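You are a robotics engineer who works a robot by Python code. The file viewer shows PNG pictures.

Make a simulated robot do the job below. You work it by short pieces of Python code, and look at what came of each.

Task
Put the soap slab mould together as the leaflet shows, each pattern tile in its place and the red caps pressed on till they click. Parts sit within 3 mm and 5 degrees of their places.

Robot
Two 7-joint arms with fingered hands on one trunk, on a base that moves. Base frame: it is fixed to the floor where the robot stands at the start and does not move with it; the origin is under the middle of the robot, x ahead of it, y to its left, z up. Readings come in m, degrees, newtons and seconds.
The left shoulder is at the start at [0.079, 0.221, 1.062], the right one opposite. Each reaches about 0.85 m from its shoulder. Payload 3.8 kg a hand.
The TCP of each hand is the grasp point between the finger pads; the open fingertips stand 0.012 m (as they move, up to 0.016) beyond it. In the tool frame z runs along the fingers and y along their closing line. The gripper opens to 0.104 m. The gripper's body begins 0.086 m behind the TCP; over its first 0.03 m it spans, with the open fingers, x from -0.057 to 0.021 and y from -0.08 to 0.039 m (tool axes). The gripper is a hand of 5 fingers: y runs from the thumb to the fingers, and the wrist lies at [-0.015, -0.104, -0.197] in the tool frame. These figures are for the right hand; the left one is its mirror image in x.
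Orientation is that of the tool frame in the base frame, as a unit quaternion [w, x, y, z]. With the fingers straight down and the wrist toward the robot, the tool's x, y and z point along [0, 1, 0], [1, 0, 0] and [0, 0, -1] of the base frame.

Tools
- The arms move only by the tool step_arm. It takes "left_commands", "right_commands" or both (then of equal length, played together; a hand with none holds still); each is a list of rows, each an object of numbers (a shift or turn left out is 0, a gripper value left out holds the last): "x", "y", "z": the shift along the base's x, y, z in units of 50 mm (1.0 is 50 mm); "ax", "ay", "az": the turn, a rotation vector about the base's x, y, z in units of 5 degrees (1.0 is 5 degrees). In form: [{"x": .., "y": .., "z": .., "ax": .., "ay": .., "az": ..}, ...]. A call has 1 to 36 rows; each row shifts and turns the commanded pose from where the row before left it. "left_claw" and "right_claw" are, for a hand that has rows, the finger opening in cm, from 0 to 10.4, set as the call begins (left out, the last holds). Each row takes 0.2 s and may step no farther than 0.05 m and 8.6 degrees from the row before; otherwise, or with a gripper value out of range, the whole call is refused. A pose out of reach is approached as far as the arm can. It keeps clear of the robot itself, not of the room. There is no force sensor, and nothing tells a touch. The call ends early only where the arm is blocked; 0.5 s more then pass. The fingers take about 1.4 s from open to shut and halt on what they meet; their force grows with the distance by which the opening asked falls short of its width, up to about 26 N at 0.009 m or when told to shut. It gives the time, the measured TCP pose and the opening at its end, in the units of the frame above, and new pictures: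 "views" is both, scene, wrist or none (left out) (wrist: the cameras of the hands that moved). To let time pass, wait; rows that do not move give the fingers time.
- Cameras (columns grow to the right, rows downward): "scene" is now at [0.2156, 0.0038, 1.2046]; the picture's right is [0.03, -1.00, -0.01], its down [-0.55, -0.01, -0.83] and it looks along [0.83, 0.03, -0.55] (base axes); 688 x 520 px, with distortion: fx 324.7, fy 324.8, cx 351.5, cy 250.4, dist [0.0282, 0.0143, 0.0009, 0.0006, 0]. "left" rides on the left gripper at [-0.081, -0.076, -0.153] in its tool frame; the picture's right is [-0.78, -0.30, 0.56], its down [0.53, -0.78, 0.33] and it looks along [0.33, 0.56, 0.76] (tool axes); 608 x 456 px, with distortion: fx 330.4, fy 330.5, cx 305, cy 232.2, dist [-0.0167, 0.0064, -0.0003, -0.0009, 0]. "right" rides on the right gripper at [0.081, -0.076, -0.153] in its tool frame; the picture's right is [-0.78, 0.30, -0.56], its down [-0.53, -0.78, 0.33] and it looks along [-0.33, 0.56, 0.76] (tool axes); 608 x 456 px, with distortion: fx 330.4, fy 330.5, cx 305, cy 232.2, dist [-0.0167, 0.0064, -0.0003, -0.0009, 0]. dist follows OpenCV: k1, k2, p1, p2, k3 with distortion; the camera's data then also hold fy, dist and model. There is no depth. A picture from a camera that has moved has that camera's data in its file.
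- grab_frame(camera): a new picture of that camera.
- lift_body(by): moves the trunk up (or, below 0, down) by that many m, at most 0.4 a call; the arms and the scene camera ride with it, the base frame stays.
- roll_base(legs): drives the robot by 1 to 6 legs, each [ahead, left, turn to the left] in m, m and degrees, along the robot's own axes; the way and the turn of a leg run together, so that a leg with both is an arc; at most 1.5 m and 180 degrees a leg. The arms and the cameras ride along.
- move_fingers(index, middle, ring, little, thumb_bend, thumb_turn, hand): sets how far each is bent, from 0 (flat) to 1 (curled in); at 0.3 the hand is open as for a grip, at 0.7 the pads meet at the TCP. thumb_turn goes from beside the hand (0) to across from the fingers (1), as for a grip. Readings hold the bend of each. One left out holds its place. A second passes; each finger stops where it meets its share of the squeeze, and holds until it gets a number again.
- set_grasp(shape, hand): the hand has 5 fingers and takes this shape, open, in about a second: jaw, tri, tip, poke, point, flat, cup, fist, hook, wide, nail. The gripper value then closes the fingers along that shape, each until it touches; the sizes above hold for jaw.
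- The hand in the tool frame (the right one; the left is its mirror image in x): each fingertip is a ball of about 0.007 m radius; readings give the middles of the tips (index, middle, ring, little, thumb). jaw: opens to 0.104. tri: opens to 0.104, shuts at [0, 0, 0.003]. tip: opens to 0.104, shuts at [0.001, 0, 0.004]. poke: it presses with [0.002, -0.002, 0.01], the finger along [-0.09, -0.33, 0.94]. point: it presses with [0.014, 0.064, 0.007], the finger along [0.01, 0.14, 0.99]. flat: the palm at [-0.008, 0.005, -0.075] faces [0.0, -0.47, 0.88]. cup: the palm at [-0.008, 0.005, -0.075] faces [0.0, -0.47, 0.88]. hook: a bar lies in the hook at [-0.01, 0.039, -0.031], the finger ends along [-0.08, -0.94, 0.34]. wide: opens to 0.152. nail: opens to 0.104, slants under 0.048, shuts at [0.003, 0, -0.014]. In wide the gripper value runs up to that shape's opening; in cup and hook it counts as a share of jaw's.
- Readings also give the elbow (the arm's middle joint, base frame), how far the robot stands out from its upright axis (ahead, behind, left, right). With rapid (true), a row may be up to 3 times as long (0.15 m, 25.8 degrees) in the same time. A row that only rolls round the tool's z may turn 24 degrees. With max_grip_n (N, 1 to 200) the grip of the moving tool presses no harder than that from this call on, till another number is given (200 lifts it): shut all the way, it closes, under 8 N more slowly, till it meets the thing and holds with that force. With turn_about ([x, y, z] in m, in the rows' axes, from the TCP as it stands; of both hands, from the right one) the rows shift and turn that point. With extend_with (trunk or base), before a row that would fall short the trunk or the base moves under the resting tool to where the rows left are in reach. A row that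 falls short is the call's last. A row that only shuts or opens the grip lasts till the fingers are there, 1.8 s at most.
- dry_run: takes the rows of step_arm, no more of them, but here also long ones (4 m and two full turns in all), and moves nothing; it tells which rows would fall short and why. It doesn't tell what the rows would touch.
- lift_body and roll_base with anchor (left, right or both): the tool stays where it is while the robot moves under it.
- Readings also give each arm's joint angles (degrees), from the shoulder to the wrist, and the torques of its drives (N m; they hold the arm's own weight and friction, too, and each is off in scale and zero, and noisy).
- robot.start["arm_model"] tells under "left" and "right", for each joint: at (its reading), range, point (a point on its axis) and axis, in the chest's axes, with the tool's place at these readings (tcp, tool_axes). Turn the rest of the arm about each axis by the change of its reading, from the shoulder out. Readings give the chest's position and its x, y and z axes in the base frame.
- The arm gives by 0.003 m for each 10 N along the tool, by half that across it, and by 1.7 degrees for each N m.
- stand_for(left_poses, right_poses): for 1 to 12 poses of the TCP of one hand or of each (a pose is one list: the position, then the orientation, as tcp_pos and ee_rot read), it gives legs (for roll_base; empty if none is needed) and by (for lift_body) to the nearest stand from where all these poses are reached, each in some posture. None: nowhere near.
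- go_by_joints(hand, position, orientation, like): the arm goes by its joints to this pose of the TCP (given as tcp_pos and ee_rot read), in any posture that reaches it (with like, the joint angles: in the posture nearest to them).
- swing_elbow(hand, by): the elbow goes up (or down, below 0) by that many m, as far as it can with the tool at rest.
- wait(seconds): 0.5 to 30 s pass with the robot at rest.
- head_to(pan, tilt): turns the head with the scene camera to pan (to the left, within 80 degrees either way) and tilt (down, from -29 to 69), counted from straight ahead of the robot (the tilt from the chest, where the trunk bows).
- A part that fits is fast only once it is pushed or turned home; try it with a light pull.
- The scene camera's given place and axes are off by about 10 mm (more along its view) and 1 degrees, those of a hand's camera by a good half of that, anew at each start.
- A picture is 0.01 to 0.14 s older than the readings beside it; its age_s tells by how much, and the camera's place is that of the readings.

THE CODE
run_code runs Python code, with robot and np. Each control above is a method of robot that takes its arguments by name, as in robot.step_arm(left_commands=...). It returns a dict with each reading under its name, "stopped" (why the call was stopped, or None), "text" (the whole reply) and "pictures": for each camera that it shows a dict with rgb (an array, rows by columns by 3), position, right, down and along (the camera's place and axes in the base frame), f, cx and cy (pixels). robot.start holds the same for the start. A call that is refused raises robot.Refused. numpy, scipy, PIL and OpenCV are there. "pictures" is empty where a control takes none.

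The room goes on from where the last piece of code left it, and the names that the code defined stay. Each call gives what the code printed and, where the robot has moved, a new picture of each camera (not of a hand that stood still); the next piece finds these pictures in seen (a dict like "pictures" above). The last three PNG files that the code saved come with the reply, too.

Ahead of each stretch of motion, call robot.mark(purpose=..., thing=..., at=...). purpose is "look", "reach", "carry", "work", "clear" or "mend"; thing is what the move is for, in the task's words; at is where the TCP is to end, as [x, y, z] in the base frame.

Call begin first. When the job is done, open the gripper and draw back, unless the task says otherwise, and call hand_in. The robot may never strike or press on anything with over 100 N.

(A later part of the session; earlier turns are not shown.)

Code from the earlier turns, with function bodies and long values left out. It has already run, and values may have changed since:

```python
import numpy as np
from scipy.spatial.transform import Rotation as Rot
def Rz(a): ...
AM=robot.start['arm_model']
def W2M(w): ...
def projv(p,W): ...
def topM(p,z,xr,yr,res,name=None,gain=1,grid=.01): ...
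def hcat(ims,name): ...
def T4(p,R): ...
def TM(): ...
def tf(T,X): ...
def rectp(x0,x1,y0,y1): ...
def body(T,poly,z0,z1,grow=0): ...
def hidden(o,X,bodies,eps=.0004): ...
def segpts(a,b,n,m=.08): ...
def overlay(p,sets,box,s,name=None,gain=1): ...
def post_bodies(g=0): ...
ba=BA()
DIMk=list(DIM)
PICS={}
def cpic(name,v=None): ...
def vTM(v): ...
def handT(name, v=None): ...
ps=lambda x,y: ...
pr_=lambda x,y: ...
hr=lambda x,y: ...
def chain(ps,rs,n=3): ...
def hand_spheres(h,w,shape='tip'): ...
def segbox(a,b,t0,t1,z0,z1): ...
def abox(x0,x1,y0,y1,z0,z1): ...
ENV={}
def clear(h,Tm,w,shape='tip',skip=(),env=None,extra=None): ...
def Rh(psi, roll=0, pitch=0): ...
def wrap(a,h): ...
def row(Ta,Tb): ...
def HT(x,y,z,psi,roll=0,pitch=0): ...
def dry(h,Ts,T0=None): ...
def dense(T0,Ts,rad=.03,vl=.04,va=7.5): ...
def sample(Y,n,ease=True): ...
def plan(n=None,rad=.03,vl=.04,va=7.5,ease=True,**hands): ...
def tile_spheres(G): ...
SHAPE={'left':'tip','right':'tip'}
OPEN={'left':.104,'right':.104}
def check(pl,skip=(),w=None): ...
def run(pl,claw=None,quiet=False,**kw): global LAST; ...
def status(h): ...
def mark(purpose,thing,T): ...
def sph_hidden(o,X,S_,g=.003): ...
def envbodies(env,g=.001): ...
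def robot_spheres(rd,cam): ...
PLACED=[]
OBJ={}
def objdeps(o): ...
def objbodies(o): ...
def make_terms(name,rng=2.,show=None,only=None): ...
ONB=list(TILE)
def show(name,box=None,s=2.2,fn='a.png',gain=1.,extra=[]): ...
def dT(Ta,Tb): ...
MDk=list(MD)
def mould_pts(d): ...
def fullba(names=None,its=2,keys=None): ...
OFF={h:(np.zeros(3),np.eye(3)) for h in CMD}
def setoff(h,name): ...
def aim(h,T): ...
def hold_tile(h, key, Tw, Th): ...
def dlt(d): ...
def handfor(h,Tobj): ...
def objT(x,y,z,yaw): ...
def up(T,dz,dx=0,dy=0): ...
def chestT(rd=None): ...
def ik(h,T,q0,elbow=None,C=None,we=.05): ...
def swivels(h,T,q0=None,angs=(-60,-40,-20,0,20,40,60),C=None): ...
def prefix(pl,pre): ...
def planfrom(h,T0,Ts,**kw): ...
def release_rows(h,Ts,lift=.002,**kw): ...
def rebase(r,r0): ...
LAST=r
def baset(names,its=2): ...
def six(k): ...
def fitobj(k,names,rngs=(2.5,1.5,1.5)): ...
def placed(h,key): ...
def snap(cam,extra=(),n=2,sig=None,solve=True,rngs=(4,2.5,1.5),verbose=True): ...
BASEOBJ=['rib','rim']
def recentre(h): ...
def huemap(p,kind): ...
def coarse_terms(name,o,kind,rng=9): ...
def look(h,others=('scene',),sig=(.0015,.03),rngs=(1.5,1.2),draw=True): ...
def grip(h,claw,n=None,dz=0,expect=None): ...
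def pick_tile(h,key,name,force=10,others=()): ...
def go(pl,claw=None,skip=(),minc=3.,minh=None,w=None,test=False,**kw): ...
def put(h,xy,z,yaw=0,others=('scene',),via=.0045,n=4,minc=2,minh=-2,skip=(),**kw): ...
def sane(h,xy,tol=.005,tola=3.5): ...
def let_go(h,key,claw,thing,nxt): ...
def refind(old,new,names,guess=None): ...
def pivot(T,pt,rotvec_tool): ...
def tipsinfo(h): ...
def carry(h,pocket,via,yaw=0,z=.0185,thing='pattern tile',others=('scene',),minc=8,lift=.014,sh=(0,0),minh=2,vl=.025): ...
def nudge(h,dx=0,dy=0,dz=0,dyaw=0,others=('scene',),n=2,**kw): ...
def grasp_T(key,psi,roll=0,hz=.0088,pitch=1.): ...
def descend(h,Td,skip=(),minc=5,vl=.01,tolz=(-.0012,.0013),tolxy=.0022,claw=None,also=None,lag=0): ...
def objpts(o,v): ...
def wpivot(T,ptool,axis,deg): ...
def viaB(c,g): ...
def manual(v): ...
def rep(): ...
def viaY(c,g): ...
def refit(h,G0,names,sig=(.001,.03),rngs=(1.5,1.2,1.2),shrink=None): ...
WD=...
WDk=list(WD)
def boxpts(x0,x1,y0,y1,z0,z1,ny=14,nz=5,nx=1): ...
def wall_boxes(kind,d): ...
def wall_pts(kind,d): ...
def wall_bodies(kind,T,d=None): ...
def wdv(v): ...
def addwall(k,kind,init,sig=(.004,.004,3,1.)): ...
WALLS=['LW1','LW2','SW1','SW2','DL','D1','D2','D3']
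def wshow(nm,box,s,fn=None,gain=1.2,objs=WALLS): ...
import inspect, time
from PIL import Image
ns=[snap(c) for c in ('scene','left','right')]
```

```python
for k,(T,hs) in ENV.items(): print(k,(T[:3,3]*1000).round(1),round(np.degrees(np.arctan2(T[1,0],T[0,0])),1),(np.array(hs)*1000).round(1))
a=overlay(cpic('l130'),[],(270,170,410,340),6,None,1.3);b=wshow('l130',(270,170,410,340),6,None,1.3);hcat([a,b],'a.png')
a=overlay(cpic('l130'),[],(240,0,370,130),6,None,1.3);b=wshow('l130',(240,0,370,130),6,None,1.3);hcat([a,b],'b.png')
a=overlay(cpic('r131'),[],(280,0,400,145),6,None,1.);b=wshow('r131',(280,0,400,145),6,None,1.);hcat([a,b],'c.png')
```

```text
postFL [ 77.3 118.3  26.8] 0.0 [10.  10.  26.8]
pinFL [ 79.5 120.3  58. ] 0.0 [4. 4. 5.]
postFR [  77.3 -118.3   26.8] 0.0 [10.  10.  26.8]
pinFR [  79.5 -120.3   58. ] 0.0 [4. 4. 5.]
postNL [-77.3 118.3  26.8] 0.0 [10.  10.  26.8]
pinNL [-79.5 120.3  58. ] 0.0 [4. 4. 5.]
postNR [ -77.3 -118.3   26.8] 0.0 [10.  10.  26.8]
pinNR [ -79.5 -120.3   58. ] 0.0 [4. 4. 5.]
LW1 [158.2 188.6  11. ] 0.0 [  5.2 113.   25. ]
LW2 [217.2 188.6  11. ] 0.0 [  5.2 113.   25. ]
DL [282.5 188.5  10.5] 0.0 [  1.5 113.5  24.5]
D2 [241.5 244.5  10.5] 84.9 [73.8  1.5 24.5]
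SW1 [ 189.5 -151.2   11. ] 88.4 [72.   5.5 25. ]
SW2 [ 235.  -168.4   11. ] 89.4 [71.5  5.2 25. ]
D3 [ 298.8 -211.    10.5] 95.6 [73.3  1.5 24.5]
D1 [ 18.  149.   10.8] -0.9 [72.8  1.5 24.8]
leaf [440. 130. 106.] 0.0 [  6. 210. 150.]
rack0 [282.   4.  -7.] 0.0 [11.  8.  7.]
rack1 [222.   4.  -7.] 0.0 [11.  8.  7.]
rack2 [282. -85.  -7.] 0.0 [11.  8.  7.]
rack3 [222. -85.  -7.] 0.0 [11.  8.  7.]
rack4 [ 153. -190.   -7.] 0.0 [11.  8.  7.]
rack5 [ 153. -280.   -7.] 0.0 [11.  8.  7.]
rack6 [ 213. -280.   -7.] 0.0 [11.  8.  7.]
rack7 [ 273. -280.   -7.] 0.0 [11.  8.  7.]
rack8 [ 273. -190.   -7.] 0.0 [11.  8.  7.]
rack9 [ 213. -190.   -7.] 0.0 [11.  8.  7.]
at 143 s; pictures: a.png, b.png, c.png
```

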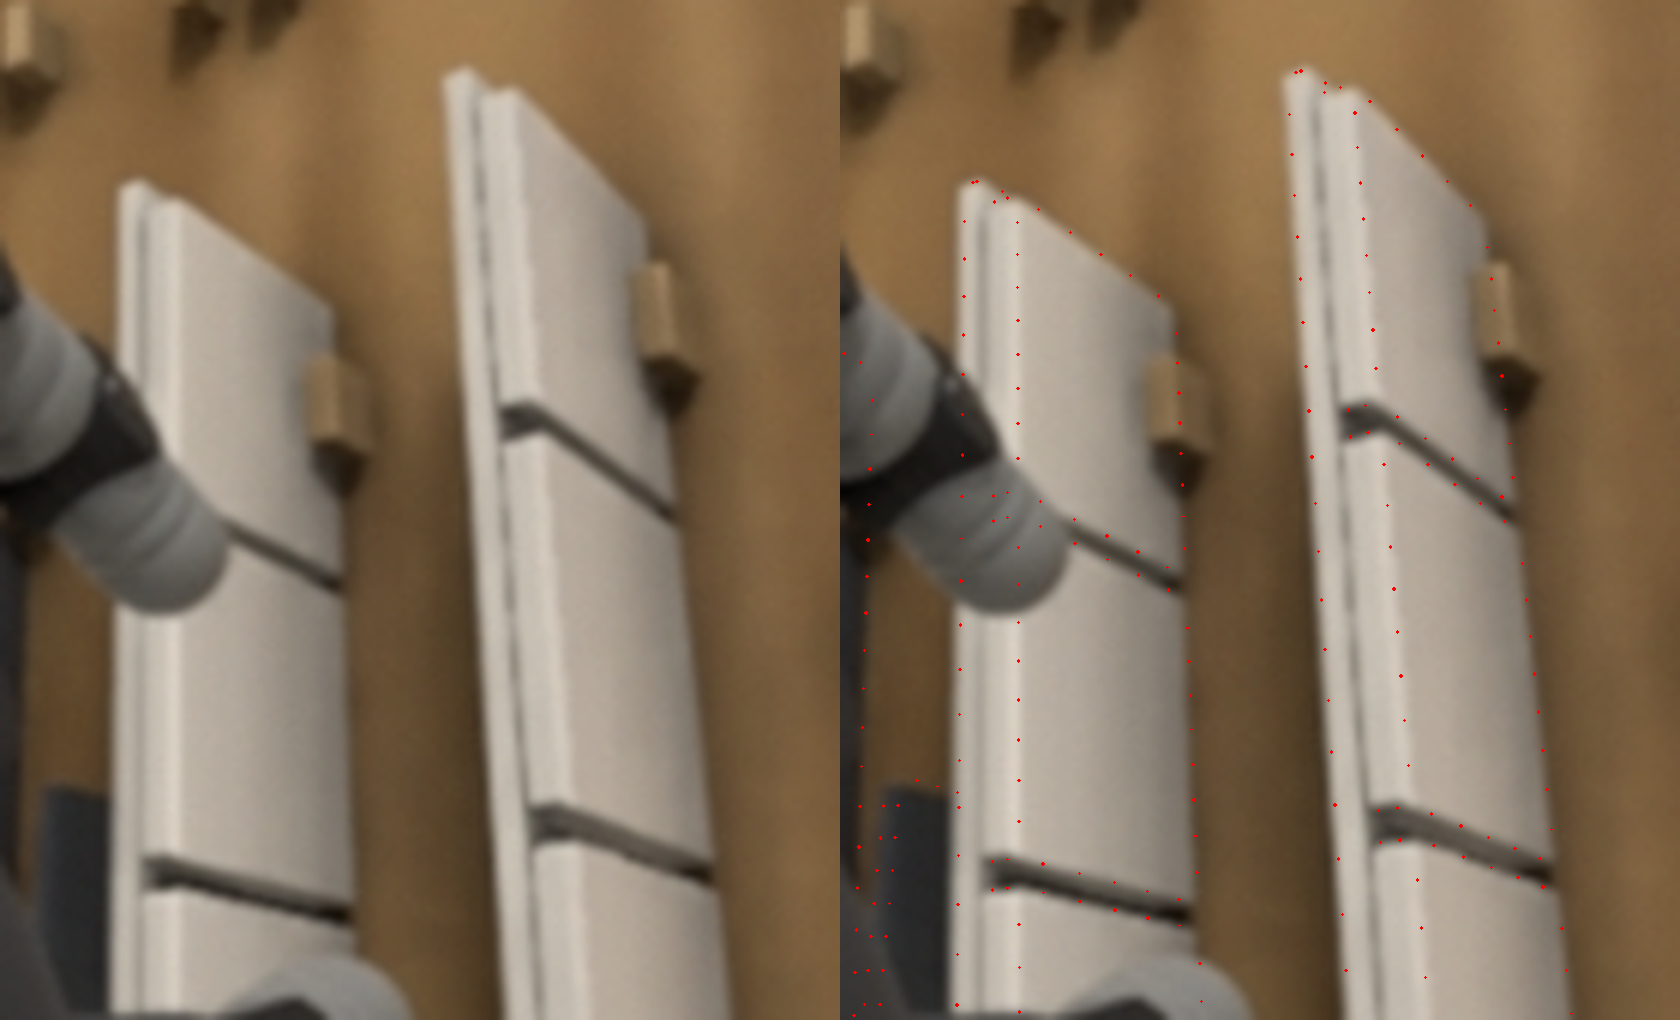

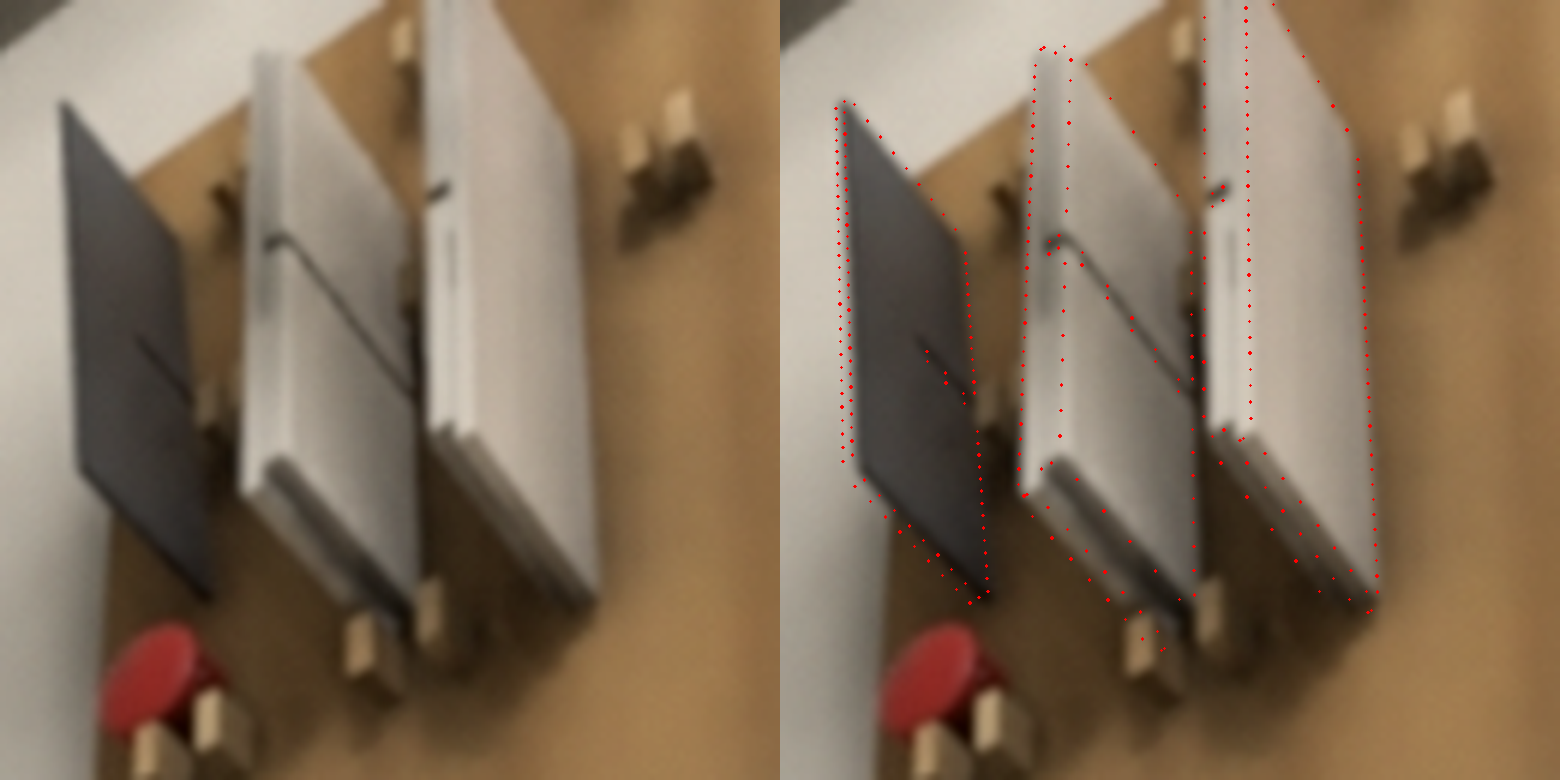

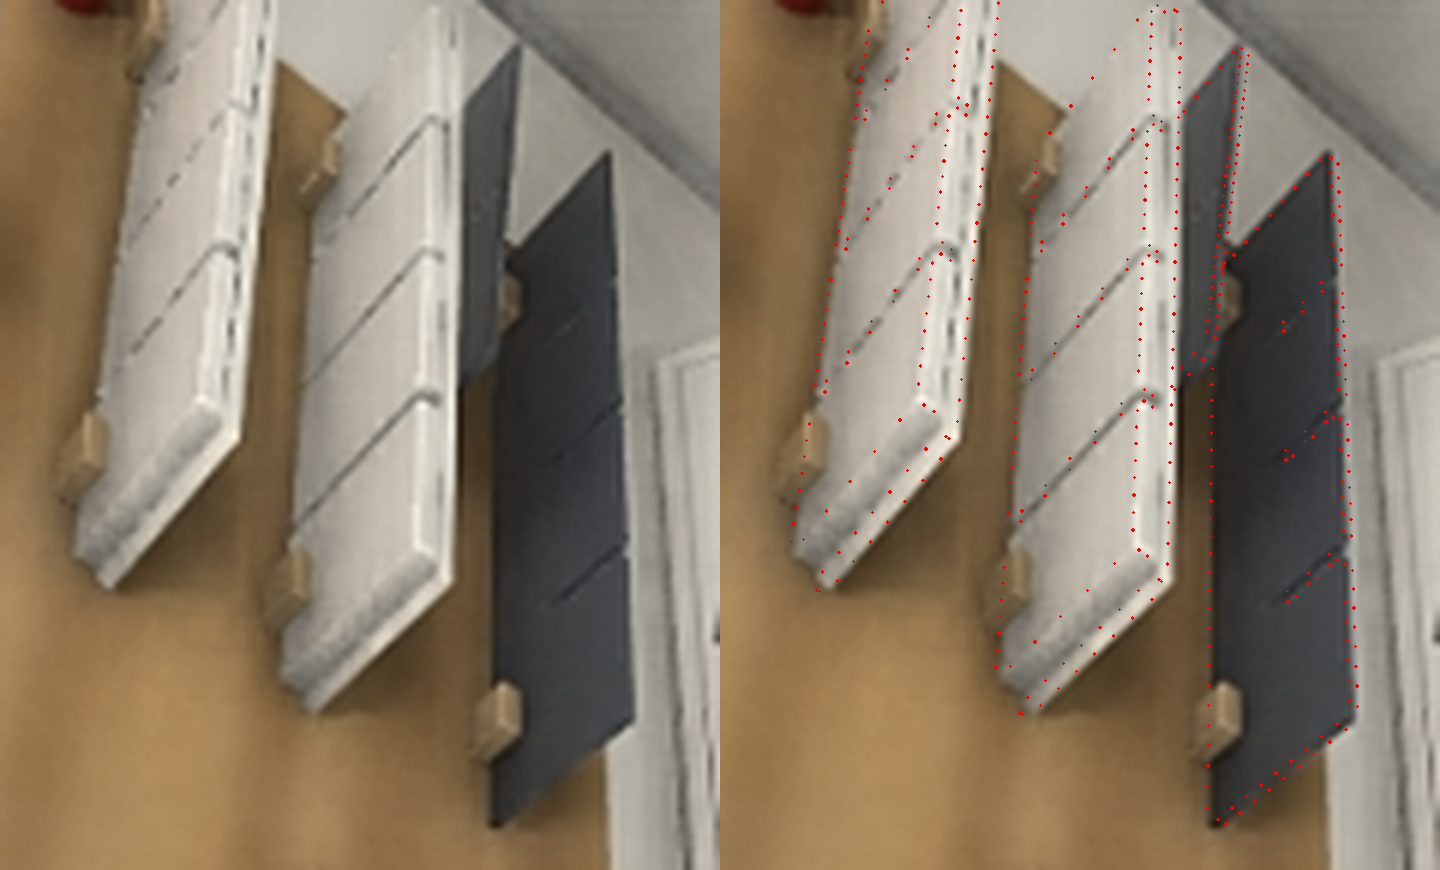

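```python
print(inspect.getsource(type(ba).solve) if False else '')
RACKS={k:v for k,v in ENV.items() if k.startswith('rack')}
for i,(x,y) in enumerate([(158,103),(158,274),(217.5,103),(217.5,274),(282.5,103),(282.5,274)]):
    RACKS['rackL%d'%i]=abox(x-11,x+11,y-8,y+8,-15,-1)
def wterms(nm,rng,objs=None,show=None):
    e=PICS[nm];o0,oc0=e['objs'],e['occ']
    e['objs']=list(dict.fromkeys(o0+WALLS));e['occ']=envbodies(RACKS,.0015)
    try: t=make_terms(nm,rng,show,only=objs or WALLS)
    finally: e['objs'],e['occ']=o0,oc0
    return t
WP=['As','Al','Ar','r6','l15','r16','r25','l59','l62','r73','r95','r98','l97','r121','r126','s127','l128','s129','l130','r131']
import copy
v0=copy.deepcopy({k:ba.v[k].copy() for k in WALLS+['wd','zb']})
t0=time.time()
for rng in (2.5,1.5,1.2):
    t=sum([wterms(n,rng) for n in WP],[]); ba.solve(t,WALLS+['wd','zb'])
    print(time.time()-t0,{k:round(v*1000,2) for k,v in wdv(ba.v).items()},ba.v['zb'])
for k in WALLS: print(k,(ba.v[k][:2]*1000).round(2),ba.v[k][2:].round(2),(ba.sd[k][:2]*1000).round(2))
for n in WP:
    t=wterms(n,1.2); r=np.concatenate([f[0](ba.v) for f in t]+[[0]])*.4; print(n,len(r),np.median(np.abs(r)).round(2))
```

```text
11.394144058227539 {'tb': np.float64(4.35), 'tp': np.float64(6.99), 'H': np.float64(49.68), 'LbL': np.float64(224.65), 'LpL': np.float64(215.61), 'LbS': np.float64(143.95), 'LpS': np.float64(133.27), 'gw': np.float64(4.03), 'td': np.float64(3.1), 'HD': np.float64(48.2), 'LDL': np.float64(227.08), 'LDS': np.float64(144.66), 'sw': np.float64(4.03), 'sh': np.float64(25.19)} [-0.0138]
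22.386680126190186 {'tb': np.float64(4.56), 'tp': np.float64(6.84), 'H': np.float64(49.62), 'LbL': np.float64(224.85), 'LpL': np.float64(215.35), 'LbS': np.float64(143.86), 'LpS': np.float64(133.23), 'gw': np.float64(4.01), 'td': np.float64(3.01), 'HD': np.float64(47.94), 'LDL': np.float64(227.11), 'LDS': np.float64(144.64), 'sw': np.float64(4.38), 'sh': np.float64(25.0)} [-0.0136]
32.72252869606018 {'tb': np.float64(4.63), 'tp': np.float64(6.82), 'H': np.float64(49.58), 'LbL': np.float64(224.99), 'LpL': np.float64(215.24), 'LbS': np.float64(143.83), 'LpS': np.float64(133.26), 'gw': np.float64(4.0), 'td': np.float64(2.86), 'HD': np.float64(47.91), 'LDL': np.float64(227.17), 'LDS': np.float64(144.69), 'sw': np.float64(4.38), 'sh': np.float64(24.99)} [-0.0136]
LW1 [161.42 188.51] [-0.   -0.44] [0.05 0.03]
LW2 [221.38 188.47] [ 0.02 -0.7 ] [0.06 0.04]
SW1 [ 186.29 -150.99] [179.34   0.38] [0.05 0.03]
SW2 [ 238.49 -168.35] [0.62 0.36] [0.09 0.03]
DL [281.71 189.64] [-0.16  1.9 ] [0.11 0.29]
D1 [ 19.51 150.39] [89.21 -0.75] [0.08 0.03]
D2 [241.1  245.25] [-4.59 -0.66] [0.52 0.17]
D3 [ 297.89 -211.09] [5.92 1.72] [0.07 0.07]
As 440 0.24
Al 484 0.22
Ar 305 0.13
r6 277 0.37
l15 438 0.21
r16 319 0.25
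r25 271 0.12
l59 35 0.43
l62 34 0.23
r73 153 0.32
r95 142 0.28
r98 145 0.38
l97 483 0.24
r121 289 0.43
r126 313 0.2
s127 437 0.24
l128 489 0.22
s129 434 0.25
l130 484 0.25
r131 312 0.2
at 143 s; pictures: none, as the robot has not moved
```

```python
for k in WALLS:
    m,s=ba.pr[k]; m=ba.v[k].copy(); m[3]=0; s=s.copy(); s[3]=.02 if k!='DL' else 1; ba.pr[k]=(m,s); ba.v[k][3]=0
WP2=['As','Al','Ar','l15','r16','r25','l97','r126','s127','l128','s129','l130','r131','r95']
for rng in (1.5,1.2,1.0):
    t=sum([wterms(n,rng) for n in WP2],[]); ba.solve(t,WALLS+['wd','zb'])
print({k:round(float(v)*1000,2) for k,v in wdv(ba.v).items()},ba.v['zb'])
for k in WALLS: print(k,(ba.v[k][:2]*1000).round(2),ba.v[k][2:].round(2),(ba.sd[k][:2]*1000).round(2))
def wov(nm,box,s,gain=1.2,objs=None):
    t,sets=wterms(nm,1.2,objs,True); return overlay(cpic(nm),sets,box,s,None,gain)
hcat([wov('l130',(270,170,420,456),3.6,1.3),wov('l130',(240,0,370,130),6,1.3)],'a.png')
hcat([wov('s129',(80,225,275,320),5,1.2),wov('s129',(325,225,455,305),5,1.2)],'b.png')
hcat([wov('s129',(90,300,200,430),6,1.6),wov('l130',(430,190,608,280),5,1.5)],'c.png')
```

```text
{'tb': 4.6, 'tp': 6.85, 'H': 49.11, 'LbL': 225.05, 'LpL': 214.98, 'LbS': 143.89, 'LpS': 133.35, 'gw': 3.98, 'td': 2.35, 'HD': 48.21, 'LDL': 225.76, 'LDS': 144.84, 'sw': 2.47, 'sh': 25.0} [-0.0132]
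LW1 [161.18 188.47] [-0.01 -0.02] [0.05 0.03]
LW2 [220.98 188.37] [ 0.   -0.01] [0.05 0.04]
SW1 [ 186.03 -151.01] [179.37   0.01] [0.05 0.04]
SW2 [ 238.8  -168.36] [0.58 0.  ] [0.06 0.05]
DL [281.18 189.16] [-0.2   0.65] [0.11 1.81]
D1 [ 20.47 150.14] [89.6  0. ] [0.18 0.04]
D2 [240.42 245.46] [-4.69 -0.  ] [0.25 0.26]
D3 [ 296.61 -210.94] [7.12 0.  ] [0.1  0.23]
at 143 s; pictures: a.png, b.png, c.png
```

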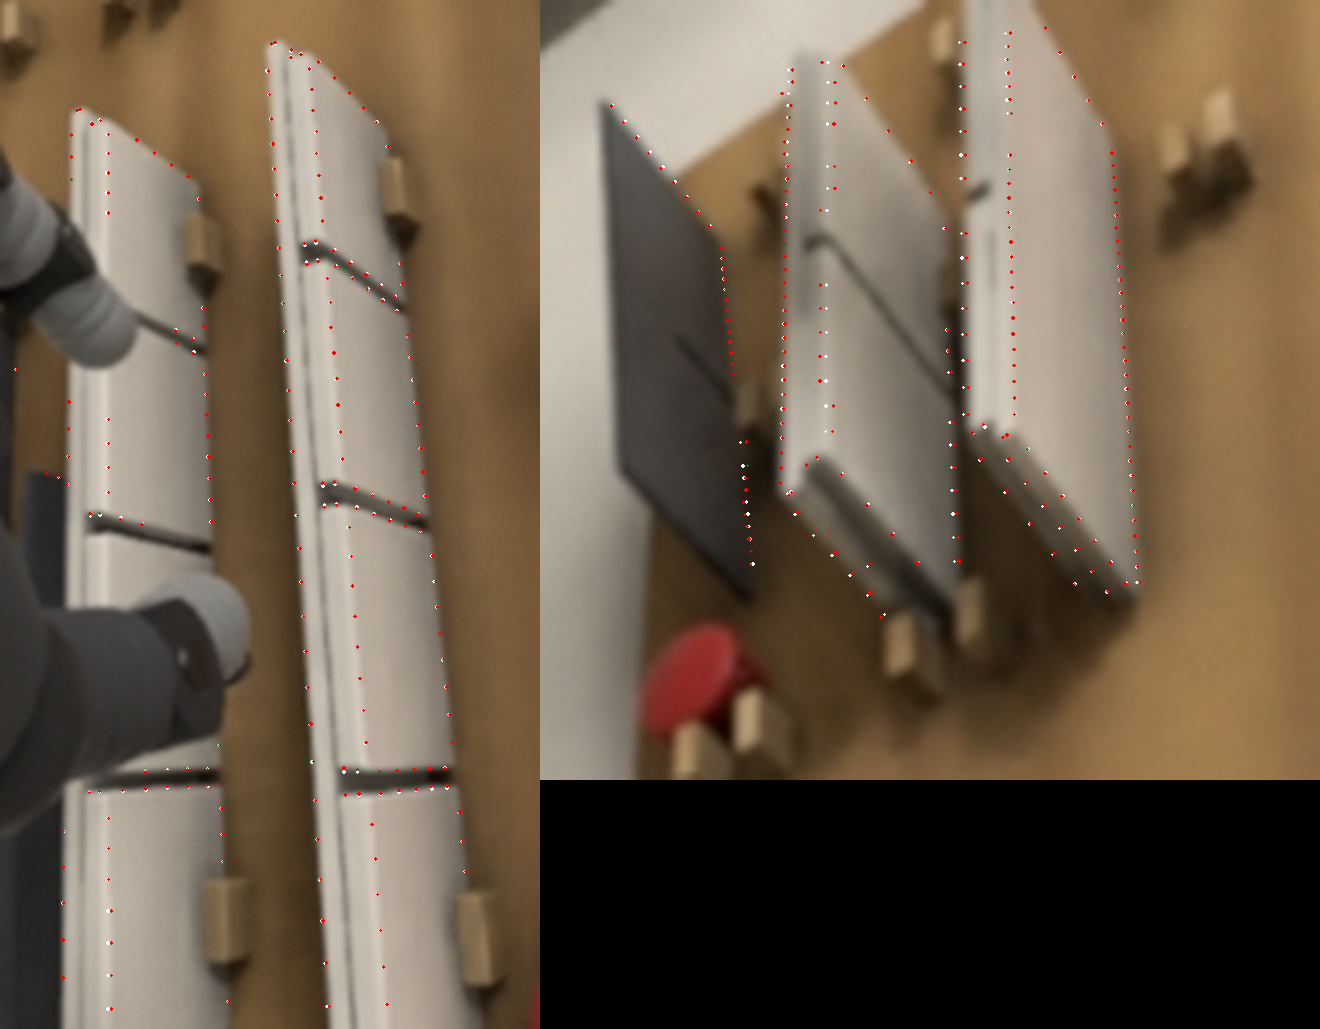

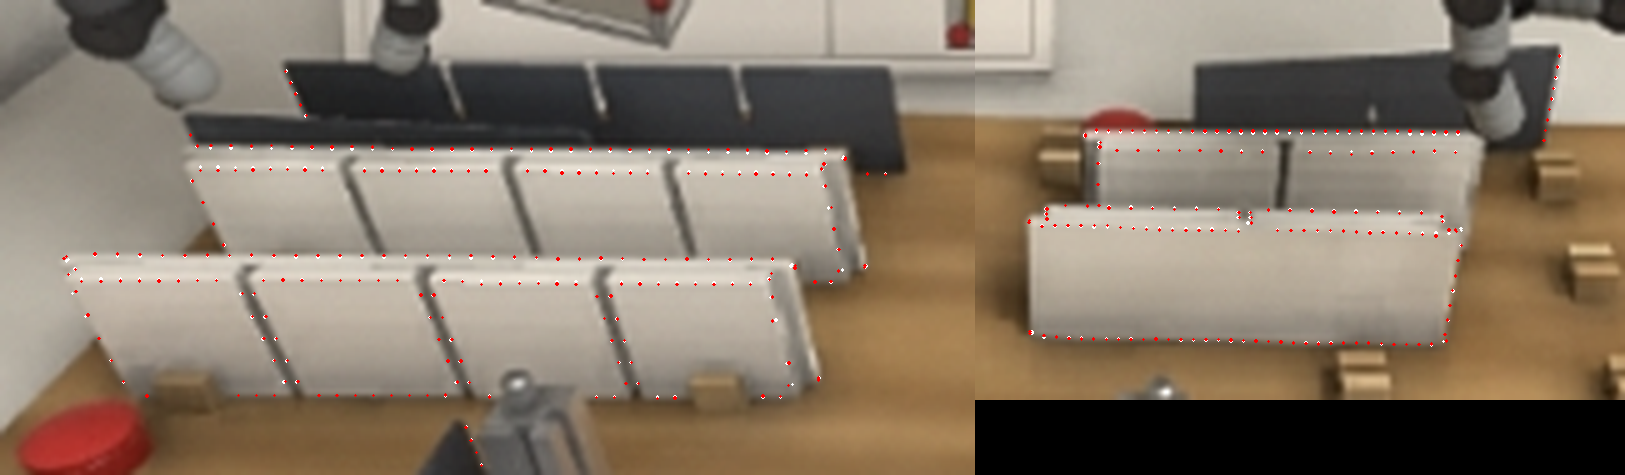

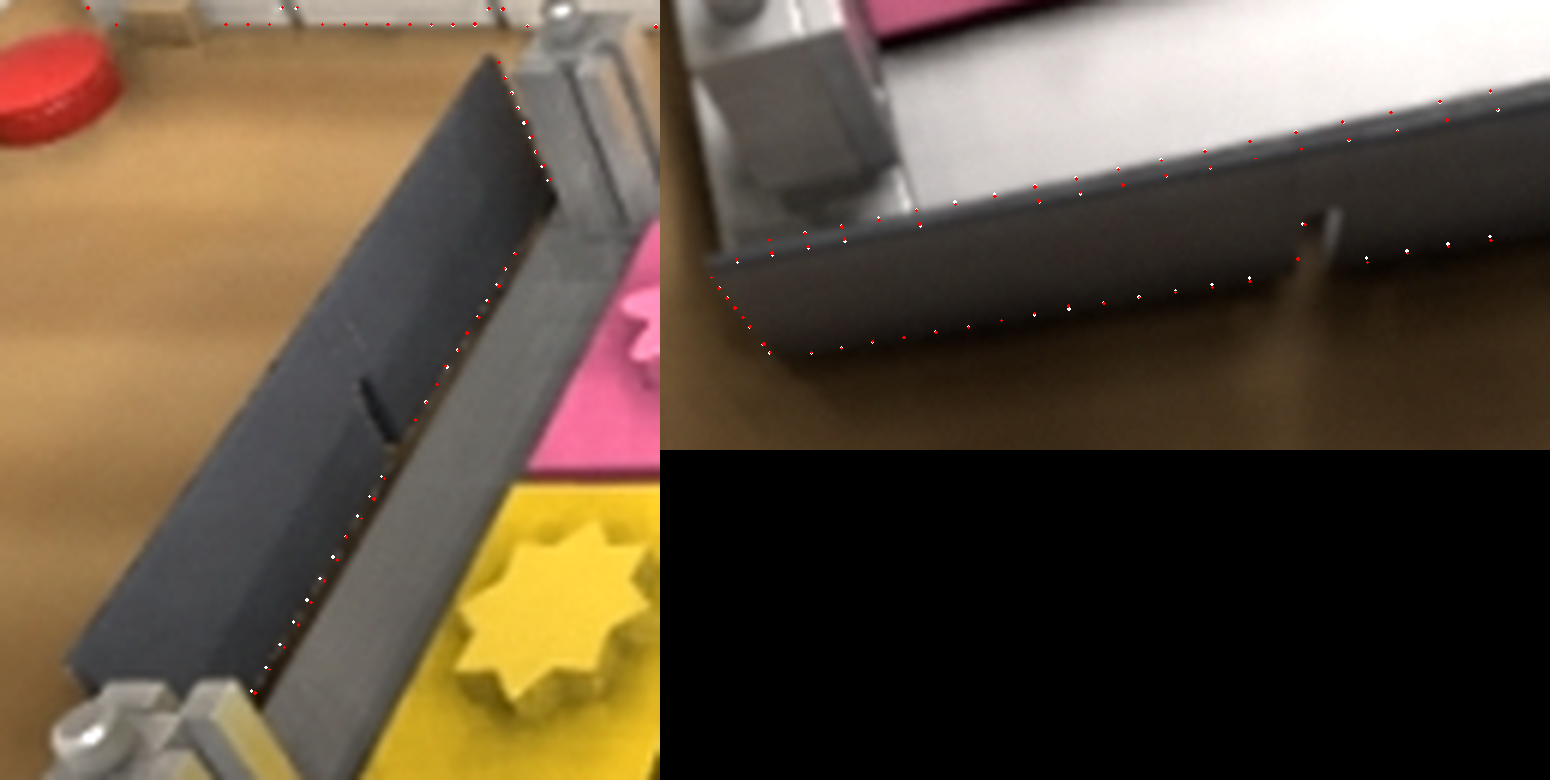

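```python
print(dict(zip(DIMk,(ba.v['dim']*1000).round(2))),dict(zip(MDk,(ba.v['md']*1000).round(2))))
wd_=ba.v['wd'];i_=WDk.index
for k,v in dict(td=.0028,sw=.004,sh=.025,LDL=.2262).items(): wd_[i_(k)]=v
WD.update(wdv(ba.v))
def wallM(k): return np.linalg.inv(TM())@OBJ[k]['T'](ba.v)
def wall_env(kind,Tm):
    d=wdv(ba.v)
    if kind in('LW','SW'): return (Tm@T4([-d['tp']/2,0,-d['H']/2],np.eye(3)),np.array([(d['tp']+d['tb'])/2,d['LbL' if kind=='LW' else 'LbS']/2,d['H']/2]))
    return (Tm@T4([0,0,-d['HD']/2],np.eye(3)),np.array([d['td']/2,d['LDL' if kind=='DL' else 'LDS']/2,d['HD']/2]))
for k in WALLS: ENV[k]=wall_env(OBJ[k]['kind'],wallM(k))
ENV.update(RACKS)
print(W2M(cpic('s129')['position']))
for roll in (0,10,20):
    Ts=[HT(.1578,.1815,.07,0,roll),HT(.1578,.1815,.022,0,roll),HT(.1578,.1815,.11,0,roll)]
    for f in np.linspace(0,1,9)[1:]: Ts.append(HT(.1578+(-.0729-.1578)*f,.1815+(.007-.1815)*f,.115,-180*f,roll))
    Ts+=[HT(-.0729,.007,.09,-180,roll),HT(-.0729,.007,.036,-180,roll)]
    print(roll,dry('left',Ts))
```

```text
{'L': np.float64(64.72), 'W': np.float64(50.76), 'H': np.float64(7.71), 'MH': np.float64(10.78), 'ea': np.float64(21.78), 'eb': np.float64(11.96), 'da': np.float64(23.83), 'db': np.float64(15.07), 'sR': np.float64(17.93), 'sr': np.float64(13.09), 'fR': np.float64(16.5), 'fr': np.float64(9.0)} {'a': np.float64(55.03), 'Hx': np.float64(95.5), 'Hy': np.float64(136.51), 'ex': np.float64(67.64), 'ey': np.float64(108.54), 'px0': np.float64(67.55), 'px1': np.float64(87.25), 'py0': np.float64(108.41), 'py1': np.float64(128.34), 'pz': np.float64(53.11), 'rz': np.float64(-0.09)}
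[-0.2454 -0.1066  0.3662]
0 every row is in reach
10 every row is in reach
20 every row is in reach
at 143 s; pictures: scene
```

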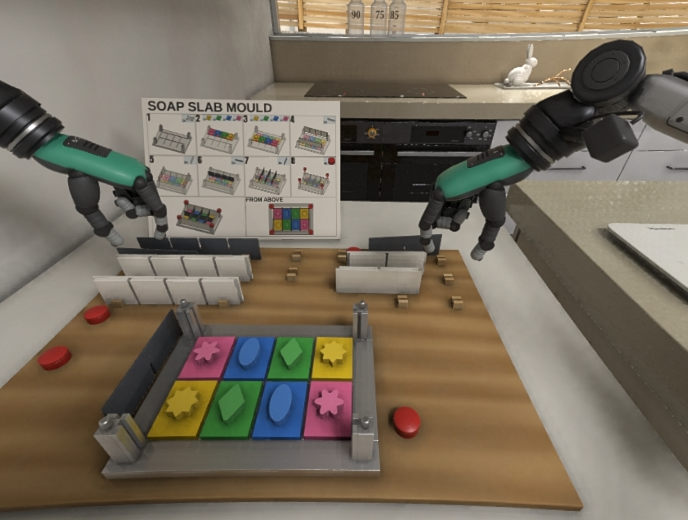

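```python
print(AM['left']['range'] if 'range' in AM['left'] else AM['left'].keys(), LAST['left_joint angles'])
for roll in (0,15):
  for z in (.09,.036):
    print('roll',roll,'z',z);swivels('left',HT(-.0729,.007,z,-180,roll),angs=(-20,0,20,40,60,80))
print('pick');swivels('left',HT(.1578,.1815,.022,0,10),angs=(-20,0,20,40,60))
```

```text
[[-66.0, 170.0], [-23.0, 147.0], [-147.0, 147.0], [2.0, 144.0], [-164.0, 164.0], [-115.0, 115.0], [-172.0, 172.0]] [105.3, 56.9, -73.2, 67.8, 114.5, -85.8, -55.0]
roll 0 z 0.09
   -20 err 0.002 miss 0.045 [-129.  270.  213.] [ 102.   40.  -76.  104.  129. -115. -102.]
   0 err 0.000 miss 0.000 [-134.  274.  246.] [ 111.   41.  -87.  104.  133. -110. -107.]
   20 err 0.000 miss 0.000 [-150.  265.  322.] [ 133.   38. -112.  104.  143. -100. -118.]
   40 err 0.000 miss 0.000 [-172.  230.  388.] [ 150.   30. -133.  104.  155.  -93. -131.]
   60 err 0.001 miss 0.026 [-189.  196.  424.] [ 158.   21. -144.  104.  164.  -89. -140.]
   80 err 0.004 miss 0.103 [-189.  195.  424.] [ 158.   21. -144.  104.  164.  -89. -140.]
roll 0 z 0.036
   -20 err 0.001 miss 0.023 [-133.  270.  167.] [  91.   40.  -71.  105.  119. -115. -103.]
   0 err 0.000 miss 0.000 [-134.  277.  222.] [ 106.   42.  -89.  105.  127. -106. -109.]
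   20 err 0.000 miss 0.000 [-141.  265.  300.] [ 127.   38. -114.  105.  138.  -95. -120.]
   40 err 0.000 miss 0.000 [-155.  228.  368.] [ 144.   29. -134.  105.  151.  -86. -132.]
   60 err 0.001 miss 0.016 [-170.  183.  411.] [ 153.   19. -147.  105.  163.  -82. -143.]
   80 err 0.004 miss 0.094 [-170.  183.  411.] [ 153.   18. -147.  105.  163.  -82. -143.]
roll 15 z 0.09
   -20 err 0.000 miss 0.000 [-150.  292.  167.] [  88.   45.  -59.  107.  127. -114. -108.]
   0 err 0.000 miss 0.000 [-161.  308.  245.] [ 112.   50.  -88.  107.  137. -102. -119.]
   20 err 0.000 miss 0.000 [-176.  297.  322.] [ 137.   46. -117.  107.  148.  -93. -131.]
   40 err 0.000 miss 0.000 [-194.  259.  390.] [ 154.   35. -139.  107.  162.  -87. -145.]
   60 err 0.002 miss 0.066 [-197.  250.  401.] [ 156.   33. -143.  107.  164.  -86. -148.]
   80 err 0.005 miss 0.143 [-197.  250.  401.] [ 156.   33. -143.  107.  164.  -86. -148.]
roll 15 z 0.036
   -20 err 0.000 miss 0.000 [-160.  296.  141.] [  81.   46.  -60.  108.  120. -111. -113.]
   0 err 0.000 miss 0.000 [-161.  311.  221.] [ 106.   50.  -90.  108.  131.  -99. -122.]
   20 err 0.000 miss 0.000 [-166.  297.  300.] [ 131.   46. -119.  108.  143.  -88. -133.]
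   40 err 0.000 miss 0.000 [-176.  258.  370.] [ 148.   35. -141.  108.  157.  -80. -147.]
   60 err 0.002 miss 0.051 [-180.  237.  392.] [ 152.   30. -147.  108.  163.  -79. -152.]
   80 err 0.005 miss 0.130 [-180.  237.  393.] [ 152.   30. -147.  108.  163.  -79. -152.]
pick
   -20 err 0.000 miss 0.000 [-211.  342.  139.] [ 73.  58. -51. 103.  47. -81.  34.]
   0 err 0.000 miss 0.000 [-213.  355.  216.] [105.  64. -90. 103.  58. -69.  44.]
   20 err 0.000 miss 0.000 [-213.  342.  293.] [ 137.   58. -130.  103.   68.  -56.   51.]
   40 err 0.001 miss 0.027 [-210.  319.  338.] [ 149.   50. -147.  103.   74.  -47.   55.]
   60 err 0.004 miss 0.104 [-210.  319.  338.] [ 149.   50. -147.  103.   75.  -47.   55.]
at 143 s; pictures: none, as the robot has not moved
```

```python
def graspW(h,k,dy,roll,depth=.014,psi0=0):
    Tm=wallM(k);d=wdv(ba.v);kind=OBJ[k]['kind']
    c=tf(Tm,[-d['tp']/2 if kind in('LW','SW') else 0,dy,-depth]); yaw=np.degrees(np.arctan2(Tm[1,0],Tm[0,0]))
    psi=yaw+180*np.round((psi0-yaw)/180)
    return HT(*c,psi,roll)
Tg=graspW('left','LW1',-.007,10);print(W2M(Tg[:3,3]))
mark('reach','first long wall',Tg)
LAST=robot.set_grasp(shape='tri',hand='left');SHAPE['left']='tri';OPEN['left']=.104;status('left');print(np.array(LAST['left_fingertips']))
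print(OFF)
pl=plan(left=[aim('left',up(Tg,.040))])
go(pl,claw={'left':2.8},minc=5)
n=snap('left');print(*dT(handT(n),up(Tg,.040)));setoff('left',n)
print(np.array(LAST['left_fingertips']))
p=cpic(n);wshow(n,(0,0,608,456),2,'a.png',1.5)
```

```text
[0.1577 0.1815 0.0219]
left t 143.9 M [150.1 197.2 119.9] err [ 0.1 -2.8 -0.1] [ 0.14 -0.08  0.11] open 0.0974 elbow [-187.  335.  227.] q [105.3, 56.9, -73.2, 67.8, 114.5, -85.8, -55.0] chest z 1.0711
[[-0.0081  0.0567  0.0026]
 [ 0.0084  0.0557  0.0051]
 [ 0.0247 -0.007  -0.0556]
 [ 0.0357 -0.0095 -0.0614]
 [ 0.0003 -0.0596  0.0019]]
{'left': (array([-0.0002, -0.0024, -0.0001]), array([[ 1.    , -0.0012, -0.0019],
       [ 0.0012,  1.    , -0.0026],
       [ 0.0019,  0.0026,  1.    ]])), 'right': (array([-0.001 , -0.0004, -0.0002]), array([[ 1.    ,  0.0001,  0.0001],
       [-0.0001,  1.    , -0.0025],
       [-0.0001,  0.0025,  1.    ]]))}
left 12 rows; hand (16.2, 'LW1', 12) load (99, '', 0) 
left t 146.8 M [155.7 181.2  60.2] err [-1.9 -2.6 -1.7] [-0.25  0.05  0.05] open 0.0285 elbow [-213.  354.  223.] q [106.1, 63.5, -85.9, 102.7, 61.3, -73.3, 40.7] chest z 1.0739
l132 n 26 med 0.14 e [ 0.3  0.5  0.1 -0.4 -0.6 -0.5]
[-1.2  0.1  0.5] [-0.36  0.05  0.13]
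hand-cmd [-1.  -2.3  0.4] [-0.2  -0.04  0.2 ]
[[-0.008   0.0206  0.0038]
 [ 0.0083  0.0215  0.0034]
 [ 0.0247 -0.007  -0.0556]
 [ 0.0364 -0.0075 -0.0622]
 [ 0.0002 -0.0217  0.0029]]
at 147 s; pictures: scene, left, a.png
```

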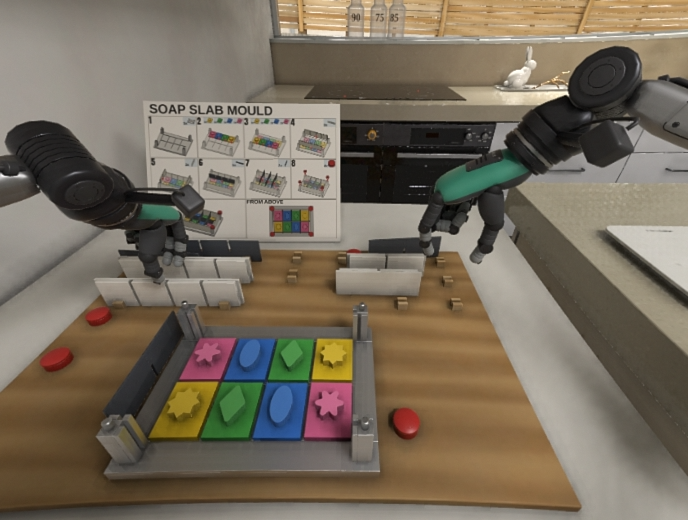

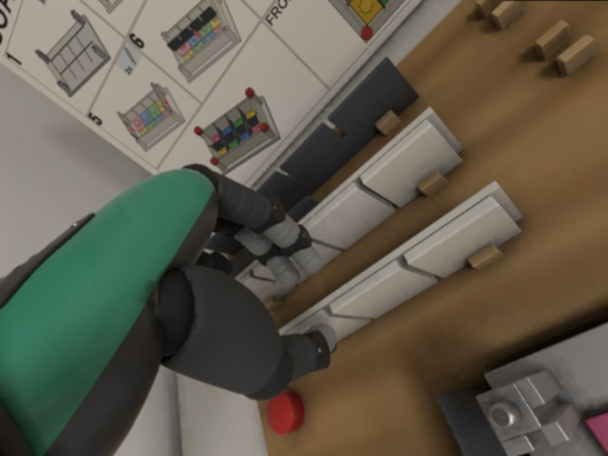

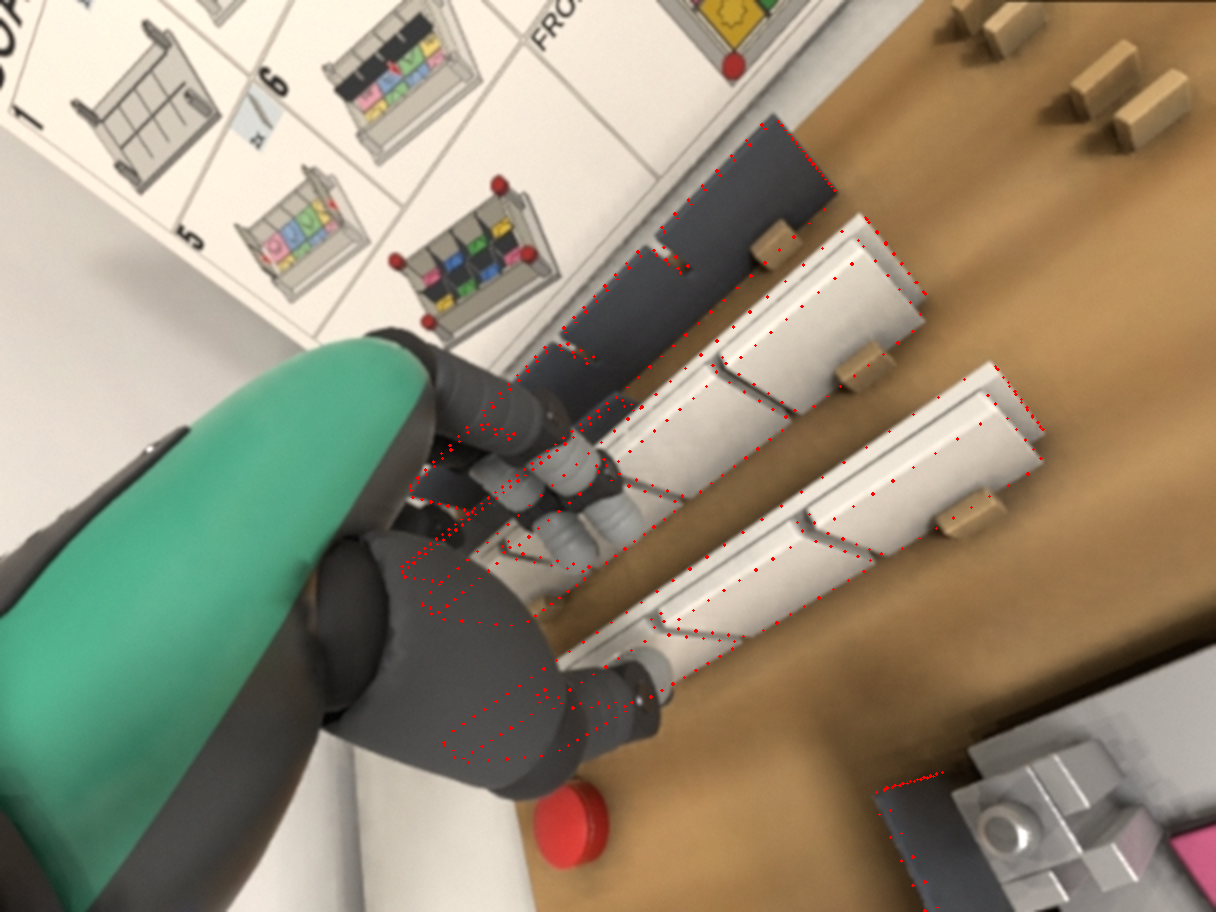

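```python
def envbodies(env,g=.001): return [body(TM()@T,rectp(-hs[0],hs[0],-hs[1],hs[1]),-hs[2],hs[2],g) for k,(T,hs) in env.items() if not k.startswith(('post','pin','leaf')) and k not in ONB and k not in PLACED]
ONB[:]=['LW1','LW2','SW1','SW2']
n=snap('left',n=4);print(*dT(handT(n),up(Tg,.040)));setoff('left',n)
p=cpic(n)
def postpts(sx,sy,z=.0532):
    L=[[(72.5,113.5),(87.5,113.5),(87.5,128.5),(72.5,128.5)],[(67.5,108.5),(73.7,108.5),(73.7,114.7),(67.5,114.7)],[(78.7,108.5),(87.5,108.5),(87.5,113.5),(78.7,113.5)],[(67.5,119.7),(72.5,119.7),(72.5,128.5),(67.5,128.5)]]
    return np.concatenate([segpts([sx*a[0]/1e3,sy*a[1]/1e3,z],[sx*b[0]/1e3,sy*b[1]/1e3,z],5,0)[:,:3] for q in L for a,b in zip(q,q[1:]+q[:1])])
a=overlay(p,[],(465,360,595,456),7,None,1.8);b=overlay(p,[(projv(p,tf(TM(),postpts(1,1))),'red')],(465,360,595,456),7,None,1.8);hcat([a,b],'a.png')
```

```text
l133 n 197 med 0.19 e [ 0.6  0.5  0.4 -0.6  0.2  1.2]
[-1.1 -0.   0. ] [-0.35  0.13  0.07]
hand-cmd [-0.9 -2.4 -0. ] [-0.18  0.05  0.13]
at 147 s; pictures: a.png
```

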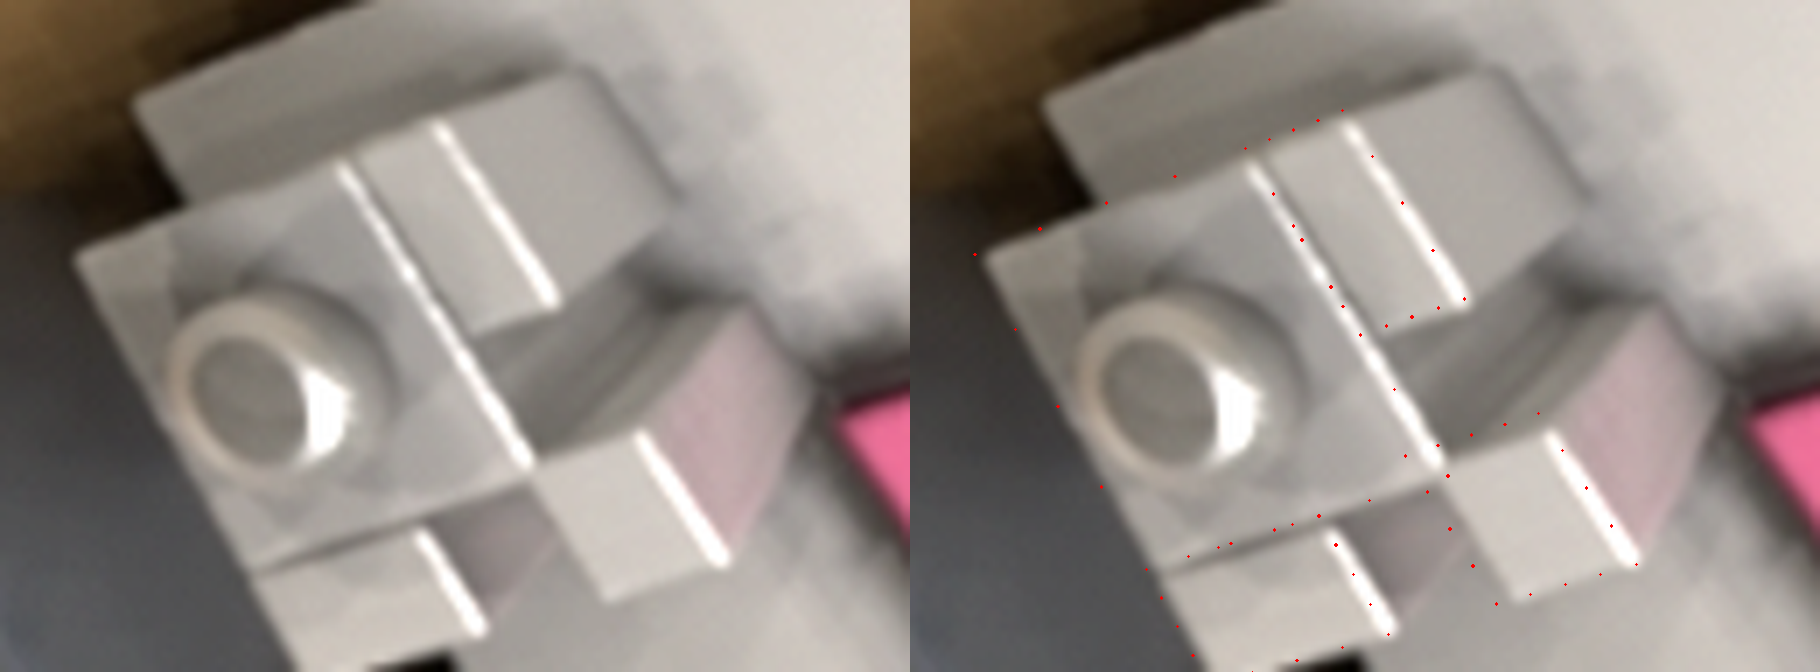

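```python
a=topM(p,.0532,(.060,.095),(.100,.135),.00004,None,1.7,.005);a.save('a.png')
```

```text
at 147 s; pictures: a.png
```

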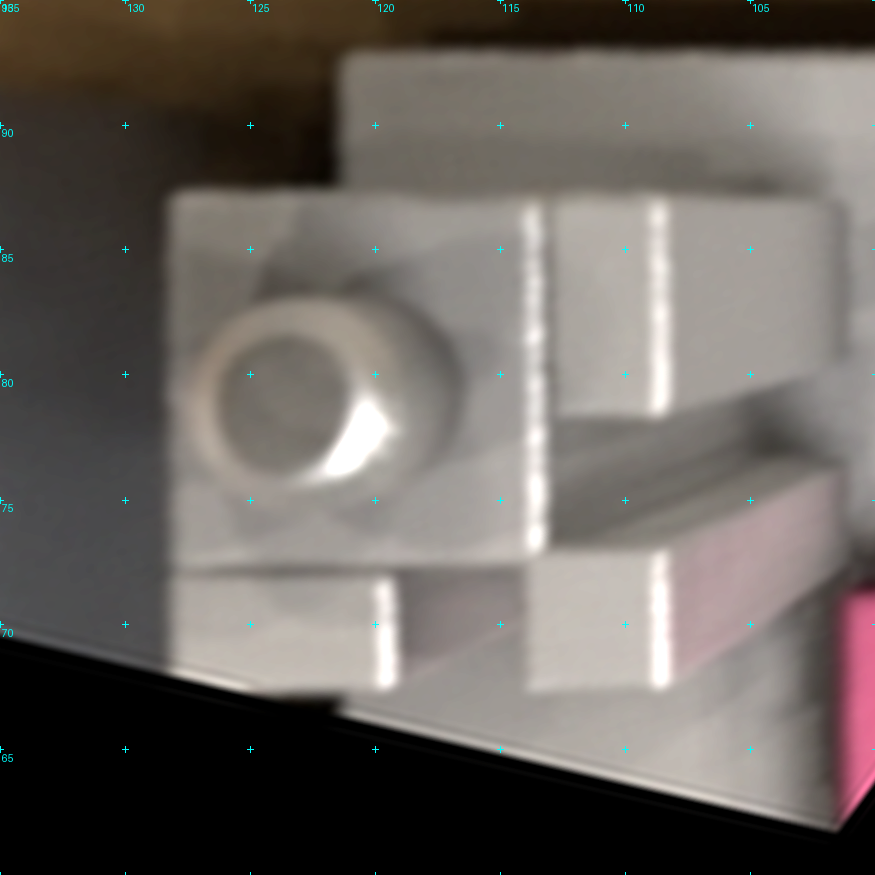

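```python
a=topM(cpic('l130'),.036,(.145,.172),(.068,.140),.00006,None,1.4,.005)
b=topM(p,.036,(.145,.172),(.068,.140),.00006,None,1.4,.005)
im=Image.new('RGB',(a.width,a.height*2));im.paste(a,(0,0));im.paste(b,(0,a.height));im.save('a.png')
print(W2M(cpic('l130')['position']),W2M(p['position']))
```

```text
[0.0538 0.2373 0.2686] [0.0864 0.0809 0.1959]
at 147 s; pictures: a.png
```

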